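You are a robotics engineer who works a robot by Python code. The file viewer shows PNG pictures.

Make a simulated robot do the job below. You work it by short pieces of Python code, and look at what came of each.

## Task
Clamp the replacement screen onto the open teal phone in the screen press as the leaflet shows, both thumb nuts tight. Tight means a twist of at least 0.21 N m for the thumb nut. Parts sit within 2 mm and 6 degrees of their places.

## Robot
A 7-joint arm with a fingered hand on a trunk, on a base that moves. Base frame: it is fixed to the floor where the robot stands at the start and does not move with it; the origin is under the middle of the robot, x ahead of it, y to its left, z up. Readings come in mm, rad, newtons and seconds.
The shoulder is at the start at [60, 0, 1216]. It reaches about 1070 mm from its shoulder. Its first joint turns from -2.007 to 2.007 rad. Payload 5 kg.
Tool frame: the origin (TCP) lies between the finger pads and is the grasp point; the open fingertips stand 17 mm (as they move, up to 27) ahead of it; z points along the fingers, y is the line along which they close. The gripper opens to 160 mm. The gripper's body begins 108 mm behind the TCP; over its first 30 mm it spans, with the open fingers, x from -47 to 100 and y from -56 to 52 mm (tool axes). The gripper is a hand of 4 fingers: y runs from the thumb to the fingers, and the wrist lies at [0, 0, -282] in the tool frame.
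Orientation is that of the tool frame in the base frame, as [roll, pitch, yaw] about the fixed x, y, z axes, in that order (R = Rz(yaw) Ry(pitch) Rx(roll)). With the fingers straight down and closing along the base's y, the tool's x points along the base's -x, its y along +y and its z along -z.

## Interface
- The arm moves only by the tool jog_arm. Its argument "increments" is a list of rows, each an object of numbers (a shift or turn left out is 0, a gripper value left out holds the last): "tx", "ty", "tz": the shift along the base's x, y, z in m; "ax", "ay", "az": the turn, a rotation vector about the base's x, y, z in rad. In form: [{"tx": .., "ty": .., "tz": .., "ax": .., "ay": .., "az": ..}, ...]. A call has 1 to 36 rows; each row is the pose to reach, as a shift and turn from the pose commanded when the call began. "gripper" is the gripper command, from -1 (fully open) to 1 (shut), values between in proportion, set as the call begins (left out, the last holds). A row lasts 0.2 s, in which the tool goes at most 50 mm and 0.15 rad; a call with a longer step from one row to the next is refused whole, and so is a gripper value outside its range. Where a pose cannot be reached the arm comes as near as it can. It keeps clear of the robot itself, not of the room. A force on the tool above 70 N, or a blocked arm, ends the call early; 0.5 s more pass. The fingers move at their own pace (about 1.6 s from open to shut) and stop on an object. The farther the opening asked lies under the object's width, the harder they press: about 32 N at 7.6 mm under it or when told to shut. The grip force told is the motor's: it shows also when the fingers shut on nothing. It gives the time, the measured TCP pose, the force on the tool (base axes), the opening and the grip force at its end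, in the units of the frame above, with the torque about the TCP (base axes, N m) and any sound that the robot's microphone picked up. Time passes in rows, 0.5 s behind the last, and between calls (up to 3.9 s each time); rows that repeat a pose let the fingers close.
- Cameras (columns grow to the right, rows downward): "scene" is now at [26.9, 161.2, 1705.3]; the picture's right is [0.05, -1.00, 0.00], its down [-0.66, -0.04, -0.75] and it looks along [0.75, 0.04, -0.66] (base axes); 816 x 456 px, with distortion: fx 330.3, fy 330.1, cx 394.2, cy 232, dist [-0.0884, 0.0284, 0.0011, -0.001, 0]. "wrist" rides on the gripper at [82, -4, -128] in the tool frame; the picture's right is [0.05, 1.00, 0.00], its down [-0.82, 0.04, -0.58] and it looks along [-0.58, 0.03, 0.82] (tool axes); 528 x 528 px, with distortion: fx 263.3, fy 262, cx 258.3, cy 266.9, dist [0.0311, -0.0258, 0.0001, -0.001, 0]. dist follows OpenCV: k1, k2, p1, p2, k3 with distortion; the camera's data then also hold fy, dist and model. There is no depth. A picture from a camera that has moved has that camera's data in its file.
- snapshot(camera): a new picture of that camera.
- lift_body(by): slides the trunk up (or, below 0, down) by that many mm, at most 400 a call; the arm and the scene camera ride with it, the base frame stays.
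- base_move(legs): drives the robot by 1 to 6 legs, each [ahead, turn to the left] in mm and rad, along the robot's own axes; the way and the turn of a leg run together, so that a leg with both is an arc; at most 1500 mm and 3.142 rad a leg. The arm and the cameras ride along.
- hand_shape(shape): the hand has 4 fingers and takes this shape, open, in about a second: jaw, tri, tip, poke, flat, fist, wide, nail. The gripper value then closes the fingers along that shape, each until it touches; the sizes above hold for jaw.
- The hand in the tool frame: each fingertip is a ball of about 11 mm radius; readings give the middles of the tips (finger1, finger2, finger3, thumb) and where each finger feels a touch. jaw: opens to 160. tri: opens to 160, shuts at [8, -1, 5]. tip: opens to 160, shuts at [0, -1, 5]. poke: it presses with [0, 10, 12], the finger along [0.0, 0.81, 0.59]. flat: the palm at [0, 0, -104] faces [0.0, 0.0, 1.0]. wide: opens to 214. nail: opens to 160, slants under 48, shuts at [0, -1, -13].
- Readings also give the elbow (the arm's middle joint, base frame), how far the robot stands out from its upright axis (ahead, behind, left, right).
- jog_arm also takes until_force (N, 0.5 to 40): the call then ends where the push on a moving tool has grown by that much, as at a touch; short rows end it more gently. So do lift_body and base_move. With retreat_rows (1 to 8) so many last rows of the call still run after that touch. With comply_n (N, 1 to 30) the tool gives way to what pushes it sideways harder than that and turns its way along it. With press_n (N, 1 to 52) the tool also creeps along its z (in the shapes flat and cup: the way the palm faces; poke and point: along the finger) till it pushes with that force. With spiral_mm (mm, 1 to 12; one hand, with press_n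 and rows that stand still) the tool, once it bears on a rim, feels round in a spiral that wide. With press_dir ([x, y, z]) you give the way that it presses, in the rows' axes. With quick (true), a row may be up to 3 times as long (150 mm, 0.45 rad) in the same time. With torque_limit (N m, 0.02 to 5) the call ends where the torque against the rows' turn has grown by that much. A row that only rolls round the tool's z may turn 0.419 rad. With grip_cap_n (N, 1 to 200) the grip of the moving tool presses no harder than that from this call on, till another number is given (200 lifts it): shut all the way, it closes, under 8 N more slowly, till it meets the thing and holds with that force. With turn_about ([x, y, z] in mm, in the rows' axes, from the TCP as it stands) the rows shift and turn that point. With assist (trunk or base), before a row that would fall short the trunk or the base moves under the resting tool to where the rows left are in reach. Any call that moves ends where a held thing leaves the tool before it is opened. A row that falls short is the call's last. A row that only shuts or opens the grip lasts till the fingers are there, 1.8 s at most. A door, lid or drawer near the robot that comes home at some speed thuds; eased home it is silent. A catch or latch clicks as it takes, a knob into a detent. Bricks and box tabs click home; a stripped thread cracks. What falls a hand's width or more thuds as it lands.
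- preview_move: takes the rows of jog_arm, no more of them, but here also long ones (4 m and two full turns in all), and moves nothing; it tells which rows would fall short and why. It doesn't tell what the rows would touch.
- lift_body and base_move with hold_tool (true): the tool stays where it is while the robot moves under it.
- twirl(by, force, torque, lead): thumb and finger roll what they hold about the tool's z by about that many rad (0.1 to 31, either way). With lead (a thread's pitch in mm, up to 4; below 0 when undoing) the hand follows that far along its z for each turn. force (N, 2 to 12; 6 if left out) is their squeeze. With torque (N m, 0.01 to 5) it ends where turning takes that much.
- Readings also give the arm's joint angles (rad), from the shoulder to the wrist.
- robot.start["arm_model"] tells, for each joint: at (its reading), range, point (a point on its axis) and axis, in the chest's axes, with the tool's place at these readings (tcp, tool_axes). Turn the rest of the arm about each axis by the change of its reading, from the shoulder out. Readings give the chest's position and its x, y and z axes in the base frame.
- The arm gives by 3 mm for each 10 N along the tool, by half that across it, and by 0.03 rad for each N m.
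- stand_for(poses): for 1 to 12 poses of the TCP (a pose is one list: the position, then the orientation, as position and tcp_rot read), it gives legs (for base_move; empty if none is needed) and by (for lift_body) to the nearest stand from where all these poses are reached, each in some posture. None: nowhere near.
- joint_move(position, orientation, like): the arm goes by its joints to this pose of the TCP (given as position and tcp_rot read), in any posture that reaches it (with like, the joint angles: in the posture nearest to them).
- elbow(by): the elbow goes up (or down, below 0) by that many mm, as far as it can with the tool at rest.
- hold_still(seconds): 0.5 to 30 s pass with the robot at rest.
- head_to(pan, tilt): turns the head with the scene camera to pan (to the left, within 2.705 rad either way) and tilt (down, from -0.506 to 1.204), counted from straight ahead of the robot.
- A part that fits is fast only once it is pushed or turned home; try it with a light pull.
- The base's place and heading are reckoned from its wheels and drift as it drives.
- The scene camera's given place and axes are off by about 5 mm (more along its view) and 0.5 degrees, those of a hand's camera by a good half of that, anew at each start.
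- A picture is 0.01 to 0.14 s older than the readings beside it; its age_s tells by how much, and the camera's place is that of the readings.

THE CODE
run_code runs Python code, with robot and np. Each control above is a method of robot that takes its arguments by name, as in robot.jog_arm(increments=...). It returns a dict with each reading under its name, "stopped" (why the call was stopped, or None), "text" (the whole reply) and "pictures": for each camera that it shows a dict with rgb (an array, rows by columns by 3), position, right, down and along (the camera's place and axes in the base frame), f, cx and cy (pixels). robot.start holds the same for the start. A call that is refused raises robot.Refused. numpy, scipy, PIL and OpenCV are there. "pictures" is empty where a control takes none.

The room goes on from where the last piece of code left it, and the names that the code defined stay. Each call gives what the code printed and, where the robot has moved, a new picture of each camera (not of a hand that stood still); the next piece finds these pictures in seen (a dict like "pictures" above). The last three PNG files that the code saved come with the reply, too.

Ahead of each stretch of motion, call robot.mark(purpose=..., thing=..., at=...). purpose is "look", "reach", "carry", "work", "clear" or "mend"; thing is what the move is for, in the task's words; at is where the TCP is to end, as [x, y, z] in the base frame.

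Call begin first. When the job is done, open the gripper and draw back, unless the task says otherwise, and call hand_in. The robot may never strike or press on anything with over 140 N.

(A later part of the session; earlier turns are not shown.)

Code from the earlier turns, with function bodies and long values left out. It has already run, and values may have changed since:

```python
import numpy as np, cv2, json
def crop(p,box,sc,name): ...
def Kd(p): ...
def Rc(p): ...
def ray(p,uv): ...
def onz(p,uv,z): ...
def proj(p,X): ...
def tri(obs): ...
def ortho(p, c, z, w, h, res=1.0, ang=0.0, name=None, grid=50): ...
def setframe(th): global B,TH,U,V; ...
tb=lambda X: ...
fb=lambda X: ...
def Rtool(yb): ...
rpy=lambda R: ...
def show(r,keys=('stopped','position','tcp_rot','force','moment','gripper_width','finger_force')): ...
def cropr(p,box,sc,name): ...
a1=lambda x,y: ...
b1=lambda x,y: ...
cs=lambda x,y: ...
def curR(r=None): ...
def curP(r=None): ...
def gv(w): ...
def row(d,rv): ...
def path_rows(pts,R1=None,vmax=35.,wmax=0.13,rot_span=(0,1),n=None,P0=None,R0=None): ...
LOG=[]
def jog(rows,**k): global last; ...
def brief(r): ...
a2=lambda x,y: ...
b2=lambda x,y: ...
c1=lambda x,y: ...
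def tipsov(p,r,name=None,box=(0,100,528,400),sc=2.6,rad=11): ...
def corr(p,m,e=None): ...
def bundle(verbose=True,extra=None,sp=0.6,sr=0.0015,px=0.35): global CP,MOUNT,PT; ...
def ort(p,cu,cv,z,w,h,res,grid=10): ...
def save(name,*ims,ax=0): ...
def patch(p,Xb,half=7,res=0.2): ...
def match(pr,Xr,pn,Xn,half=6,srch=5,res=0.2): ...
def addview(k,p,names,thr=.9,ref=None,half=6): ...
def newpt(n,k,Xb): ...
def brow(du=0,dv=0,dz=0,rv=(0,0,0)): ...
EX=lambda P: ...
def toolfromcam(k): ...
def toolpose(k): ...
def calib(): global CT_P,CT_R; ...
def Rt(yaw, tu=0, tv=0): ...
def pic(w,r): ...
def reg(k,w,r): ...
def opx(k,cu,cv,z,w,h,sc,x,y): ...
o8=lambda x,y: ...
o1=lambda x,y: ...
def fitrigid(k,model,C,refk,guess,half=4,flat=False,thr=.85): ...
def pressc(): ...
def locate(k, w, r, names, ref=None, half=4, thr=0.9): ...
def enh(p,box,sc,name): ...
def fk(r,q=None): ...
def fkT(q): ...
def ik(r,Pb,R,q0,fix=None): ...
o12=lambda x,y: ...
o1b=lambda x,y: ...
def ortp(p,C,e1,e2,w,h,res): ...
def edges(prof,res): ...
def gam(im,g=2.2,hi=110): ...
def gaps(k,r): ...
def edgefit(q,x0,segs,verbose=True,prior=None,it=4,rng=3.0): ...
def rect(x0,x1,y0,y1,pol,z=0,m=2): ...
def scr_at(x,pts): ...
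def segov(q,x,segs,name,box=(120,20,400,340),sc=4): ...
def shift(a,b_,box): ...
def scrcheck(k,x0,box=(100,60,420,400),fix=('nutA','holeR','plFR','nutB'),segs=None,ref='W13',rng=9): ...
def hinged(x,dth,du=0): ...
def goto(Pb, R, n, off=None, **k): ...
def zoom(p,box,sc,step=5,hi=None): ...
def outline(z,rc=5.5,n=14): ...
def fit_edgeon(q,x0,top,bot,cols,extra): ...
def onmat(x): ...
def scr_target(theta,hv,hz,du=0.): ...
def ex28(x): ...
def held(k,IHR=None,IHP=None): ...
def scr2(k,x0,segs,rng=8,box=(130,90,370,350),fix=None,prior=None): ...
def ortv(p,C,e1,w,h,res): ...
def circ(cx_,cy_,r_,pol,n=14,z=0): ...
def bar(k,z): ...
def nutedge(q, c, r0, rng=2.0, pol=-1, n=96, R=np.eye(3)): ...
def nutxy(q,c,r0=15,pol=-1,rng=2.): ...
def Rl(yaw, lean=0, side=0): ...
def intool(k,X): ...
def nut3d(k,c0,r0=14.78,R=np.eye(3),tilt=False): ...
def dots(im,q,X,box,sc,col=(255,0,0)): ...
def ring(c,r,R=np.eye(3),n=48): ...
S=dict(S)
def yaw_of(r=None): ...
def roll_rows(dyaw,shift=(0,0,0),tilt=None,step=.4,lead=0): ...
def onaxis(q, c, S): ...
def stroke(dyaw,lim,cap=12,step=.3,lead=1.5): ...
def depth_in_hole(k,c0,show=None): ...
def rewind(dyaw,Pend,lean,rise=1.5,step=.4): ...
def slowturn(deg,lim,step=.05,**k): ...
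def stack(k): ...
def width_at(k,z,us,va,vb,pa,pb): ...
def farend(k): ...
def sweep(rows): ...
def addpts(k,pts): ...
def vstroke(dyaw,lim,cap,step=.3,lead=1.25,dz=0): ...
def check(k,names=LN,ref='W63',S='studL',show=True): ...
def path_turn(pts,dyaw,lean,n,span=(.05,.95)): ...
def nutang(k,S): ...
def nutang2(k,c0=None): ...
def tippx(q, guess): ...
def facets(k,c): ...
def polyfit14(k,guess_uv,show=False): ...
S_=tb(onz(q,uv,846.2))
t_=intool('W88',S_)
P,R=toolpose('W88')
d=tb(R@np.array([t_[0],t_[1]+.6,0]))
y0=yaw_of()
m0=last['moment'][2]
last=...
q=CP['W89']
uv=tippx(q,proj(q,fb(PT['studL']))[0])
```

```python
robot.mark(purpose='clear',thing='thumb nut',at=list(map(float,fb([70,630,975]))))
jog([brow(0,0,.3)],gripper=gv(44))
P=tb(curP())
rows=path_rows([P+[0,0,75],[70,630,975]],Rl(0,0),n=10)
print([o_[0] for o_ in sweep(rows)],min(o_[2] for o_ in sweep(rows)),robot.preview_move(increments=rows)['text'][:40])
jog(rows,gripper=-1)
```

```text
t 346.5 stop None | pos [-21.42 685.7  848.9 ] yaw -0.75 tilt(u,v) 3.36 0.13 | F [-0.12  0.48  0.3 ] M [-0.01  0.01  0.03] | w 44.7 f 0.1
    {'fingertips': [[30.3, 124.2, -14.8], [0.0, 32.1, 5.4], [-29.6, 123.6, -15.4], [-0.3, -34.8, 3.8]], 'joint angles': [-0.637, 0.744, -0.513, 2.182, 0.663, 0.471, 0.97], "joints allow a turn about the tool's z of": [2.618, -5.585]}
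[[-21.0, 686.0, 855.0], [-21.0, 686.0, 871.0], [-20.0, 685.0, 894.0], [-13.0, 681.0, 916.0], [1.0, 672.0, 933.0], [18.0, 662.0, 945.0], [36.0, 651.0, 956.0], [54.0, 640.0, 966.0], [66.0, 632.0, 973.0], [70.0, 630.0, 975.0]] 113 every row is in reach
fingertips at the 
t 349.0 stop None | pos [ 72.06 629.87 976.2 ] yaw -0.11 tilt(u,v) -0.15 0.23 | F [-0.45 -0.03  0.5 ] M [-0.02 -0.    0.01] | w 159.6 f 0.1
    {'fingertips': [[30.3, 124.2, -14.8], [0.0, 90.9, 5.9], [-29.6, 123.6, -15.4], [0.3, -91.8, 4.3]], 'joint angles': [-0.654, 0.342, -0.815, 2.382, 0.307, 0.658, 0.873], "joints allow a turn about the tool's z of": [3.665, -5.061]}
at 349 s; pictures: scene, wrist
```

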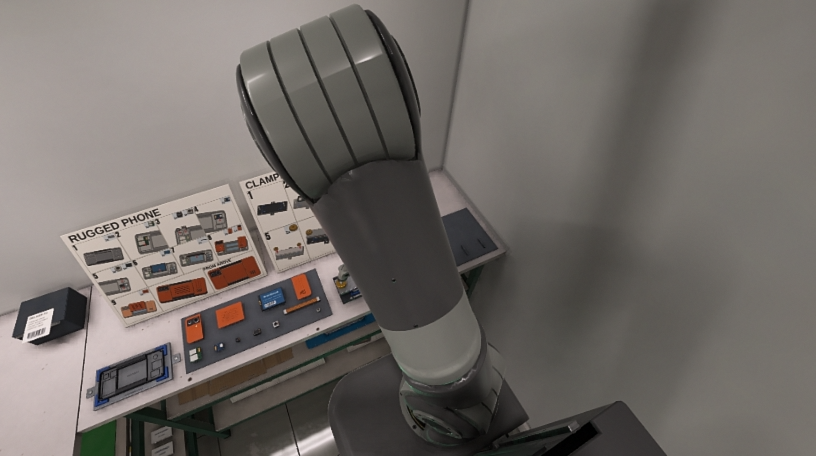

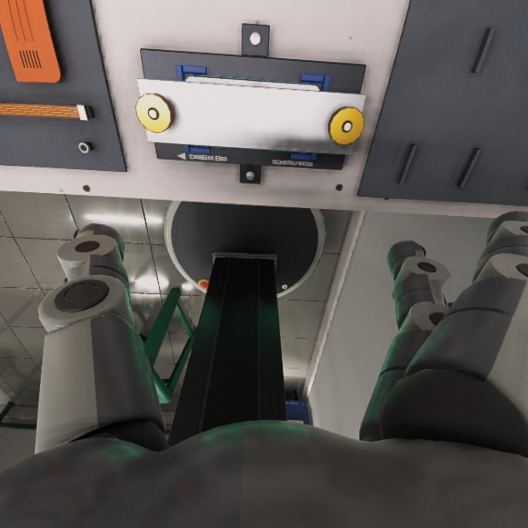

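```python
locate('W90',seen['wrist'],last,['prFL','prBL','prFR','prBR','stain','arrow','ptxt'],None,thr=.8)
q=CP['W90']
x=edgefit(q,np.r_[63.5,684.6,830,0,0,-.006],[([-60,-25,0],[60,-25,0],-1),([99,-20,0],[99,20,0],-1)][:1]+[([-60,25,0],[-95,25,0],-1),([95,25,0],[65,25,0],-1)],it=4,rng=2,prior=lambda x:[(x[0]-63.5)/1,(x[2]-830)/.7,x[3]/.005,x[4]/.005])
save('a.png',ort(q,62,688,819.3,240,130,.17))
save('b.png',ort(CP['W73'],35,715,819.3,150,45,.11),ort(CP['W89'],35,715,819.3,150,45,.11))
S0=robot.start['pictures']['scene']
save('c.png',zoom(S,(160,250,350,385),6,50),zoom(seen['scene'],(160,250,350,385),6,50))
```

```text
W90 ['prFL', 'prBL', 'prFR', 'prBR', 'stain', 'arrow', 'ptxt'] shift [ 0.07 -0.48  0.21] rms 0.72 TCP [ 72.13 629.07 976.06] read [ 72.06 629.87 976.2 ]
n 119 med px 0.10 centre [ 63.5  683.66 825.5 ] x axis [0.9999, -0.0086, 0.0053] y axis [0.0086, 1.0, 0.0002]
at 349 s; pictures: a.png, b.png, c.png
```

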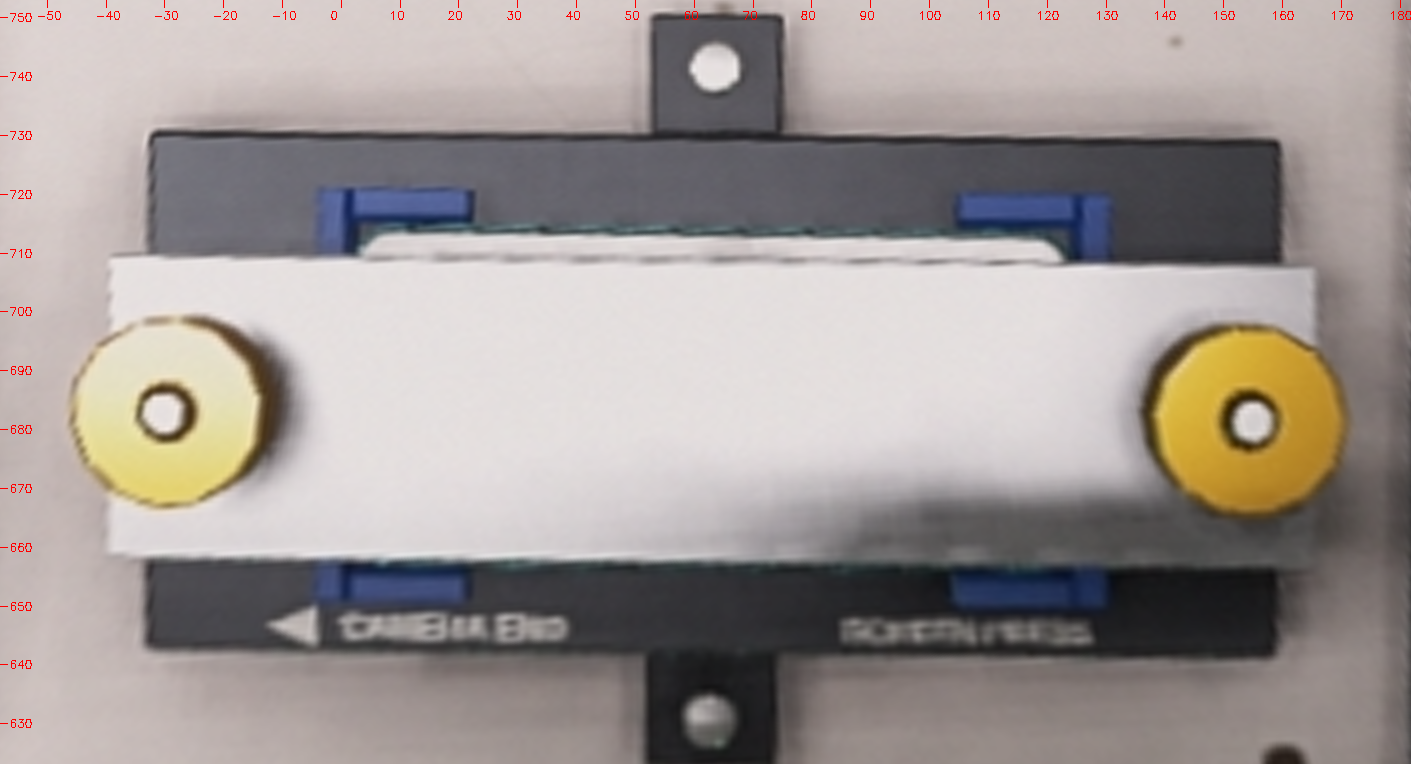

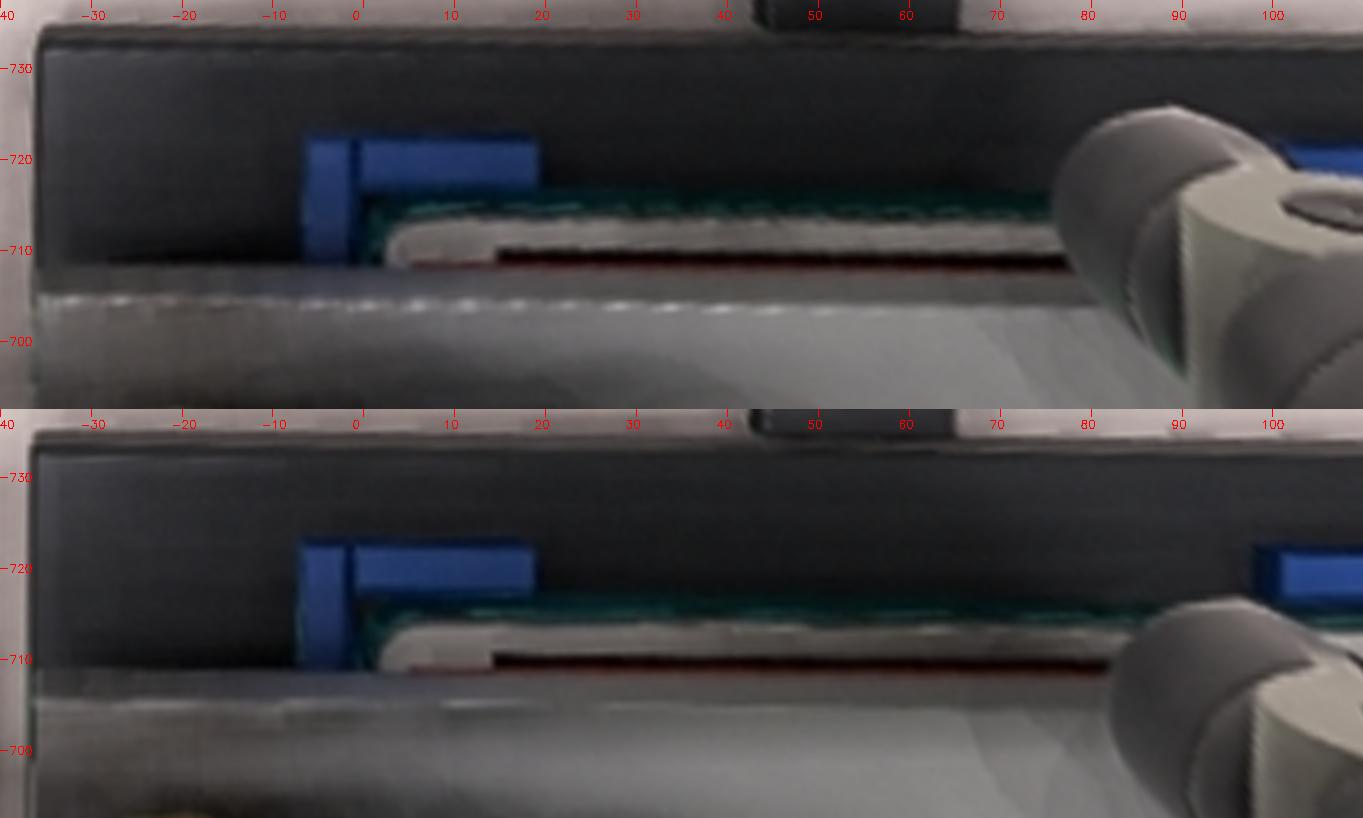

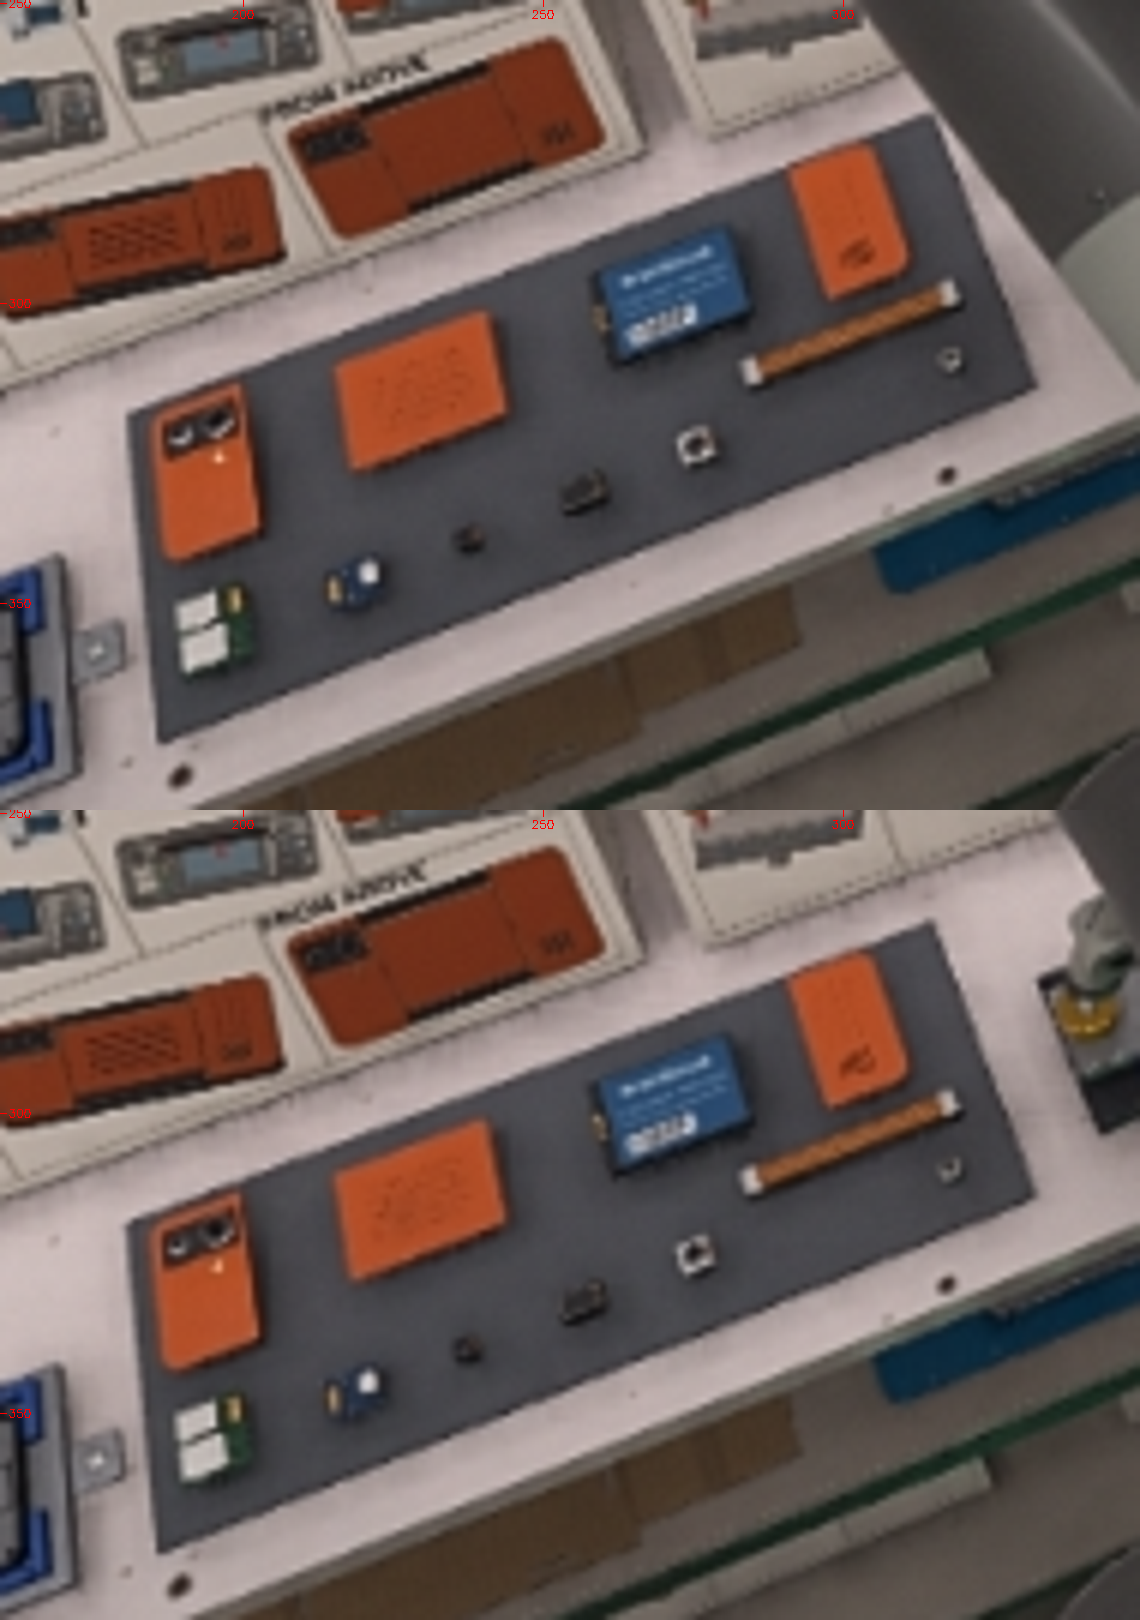

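Request:
hand_in()

```text
Handed in.
```

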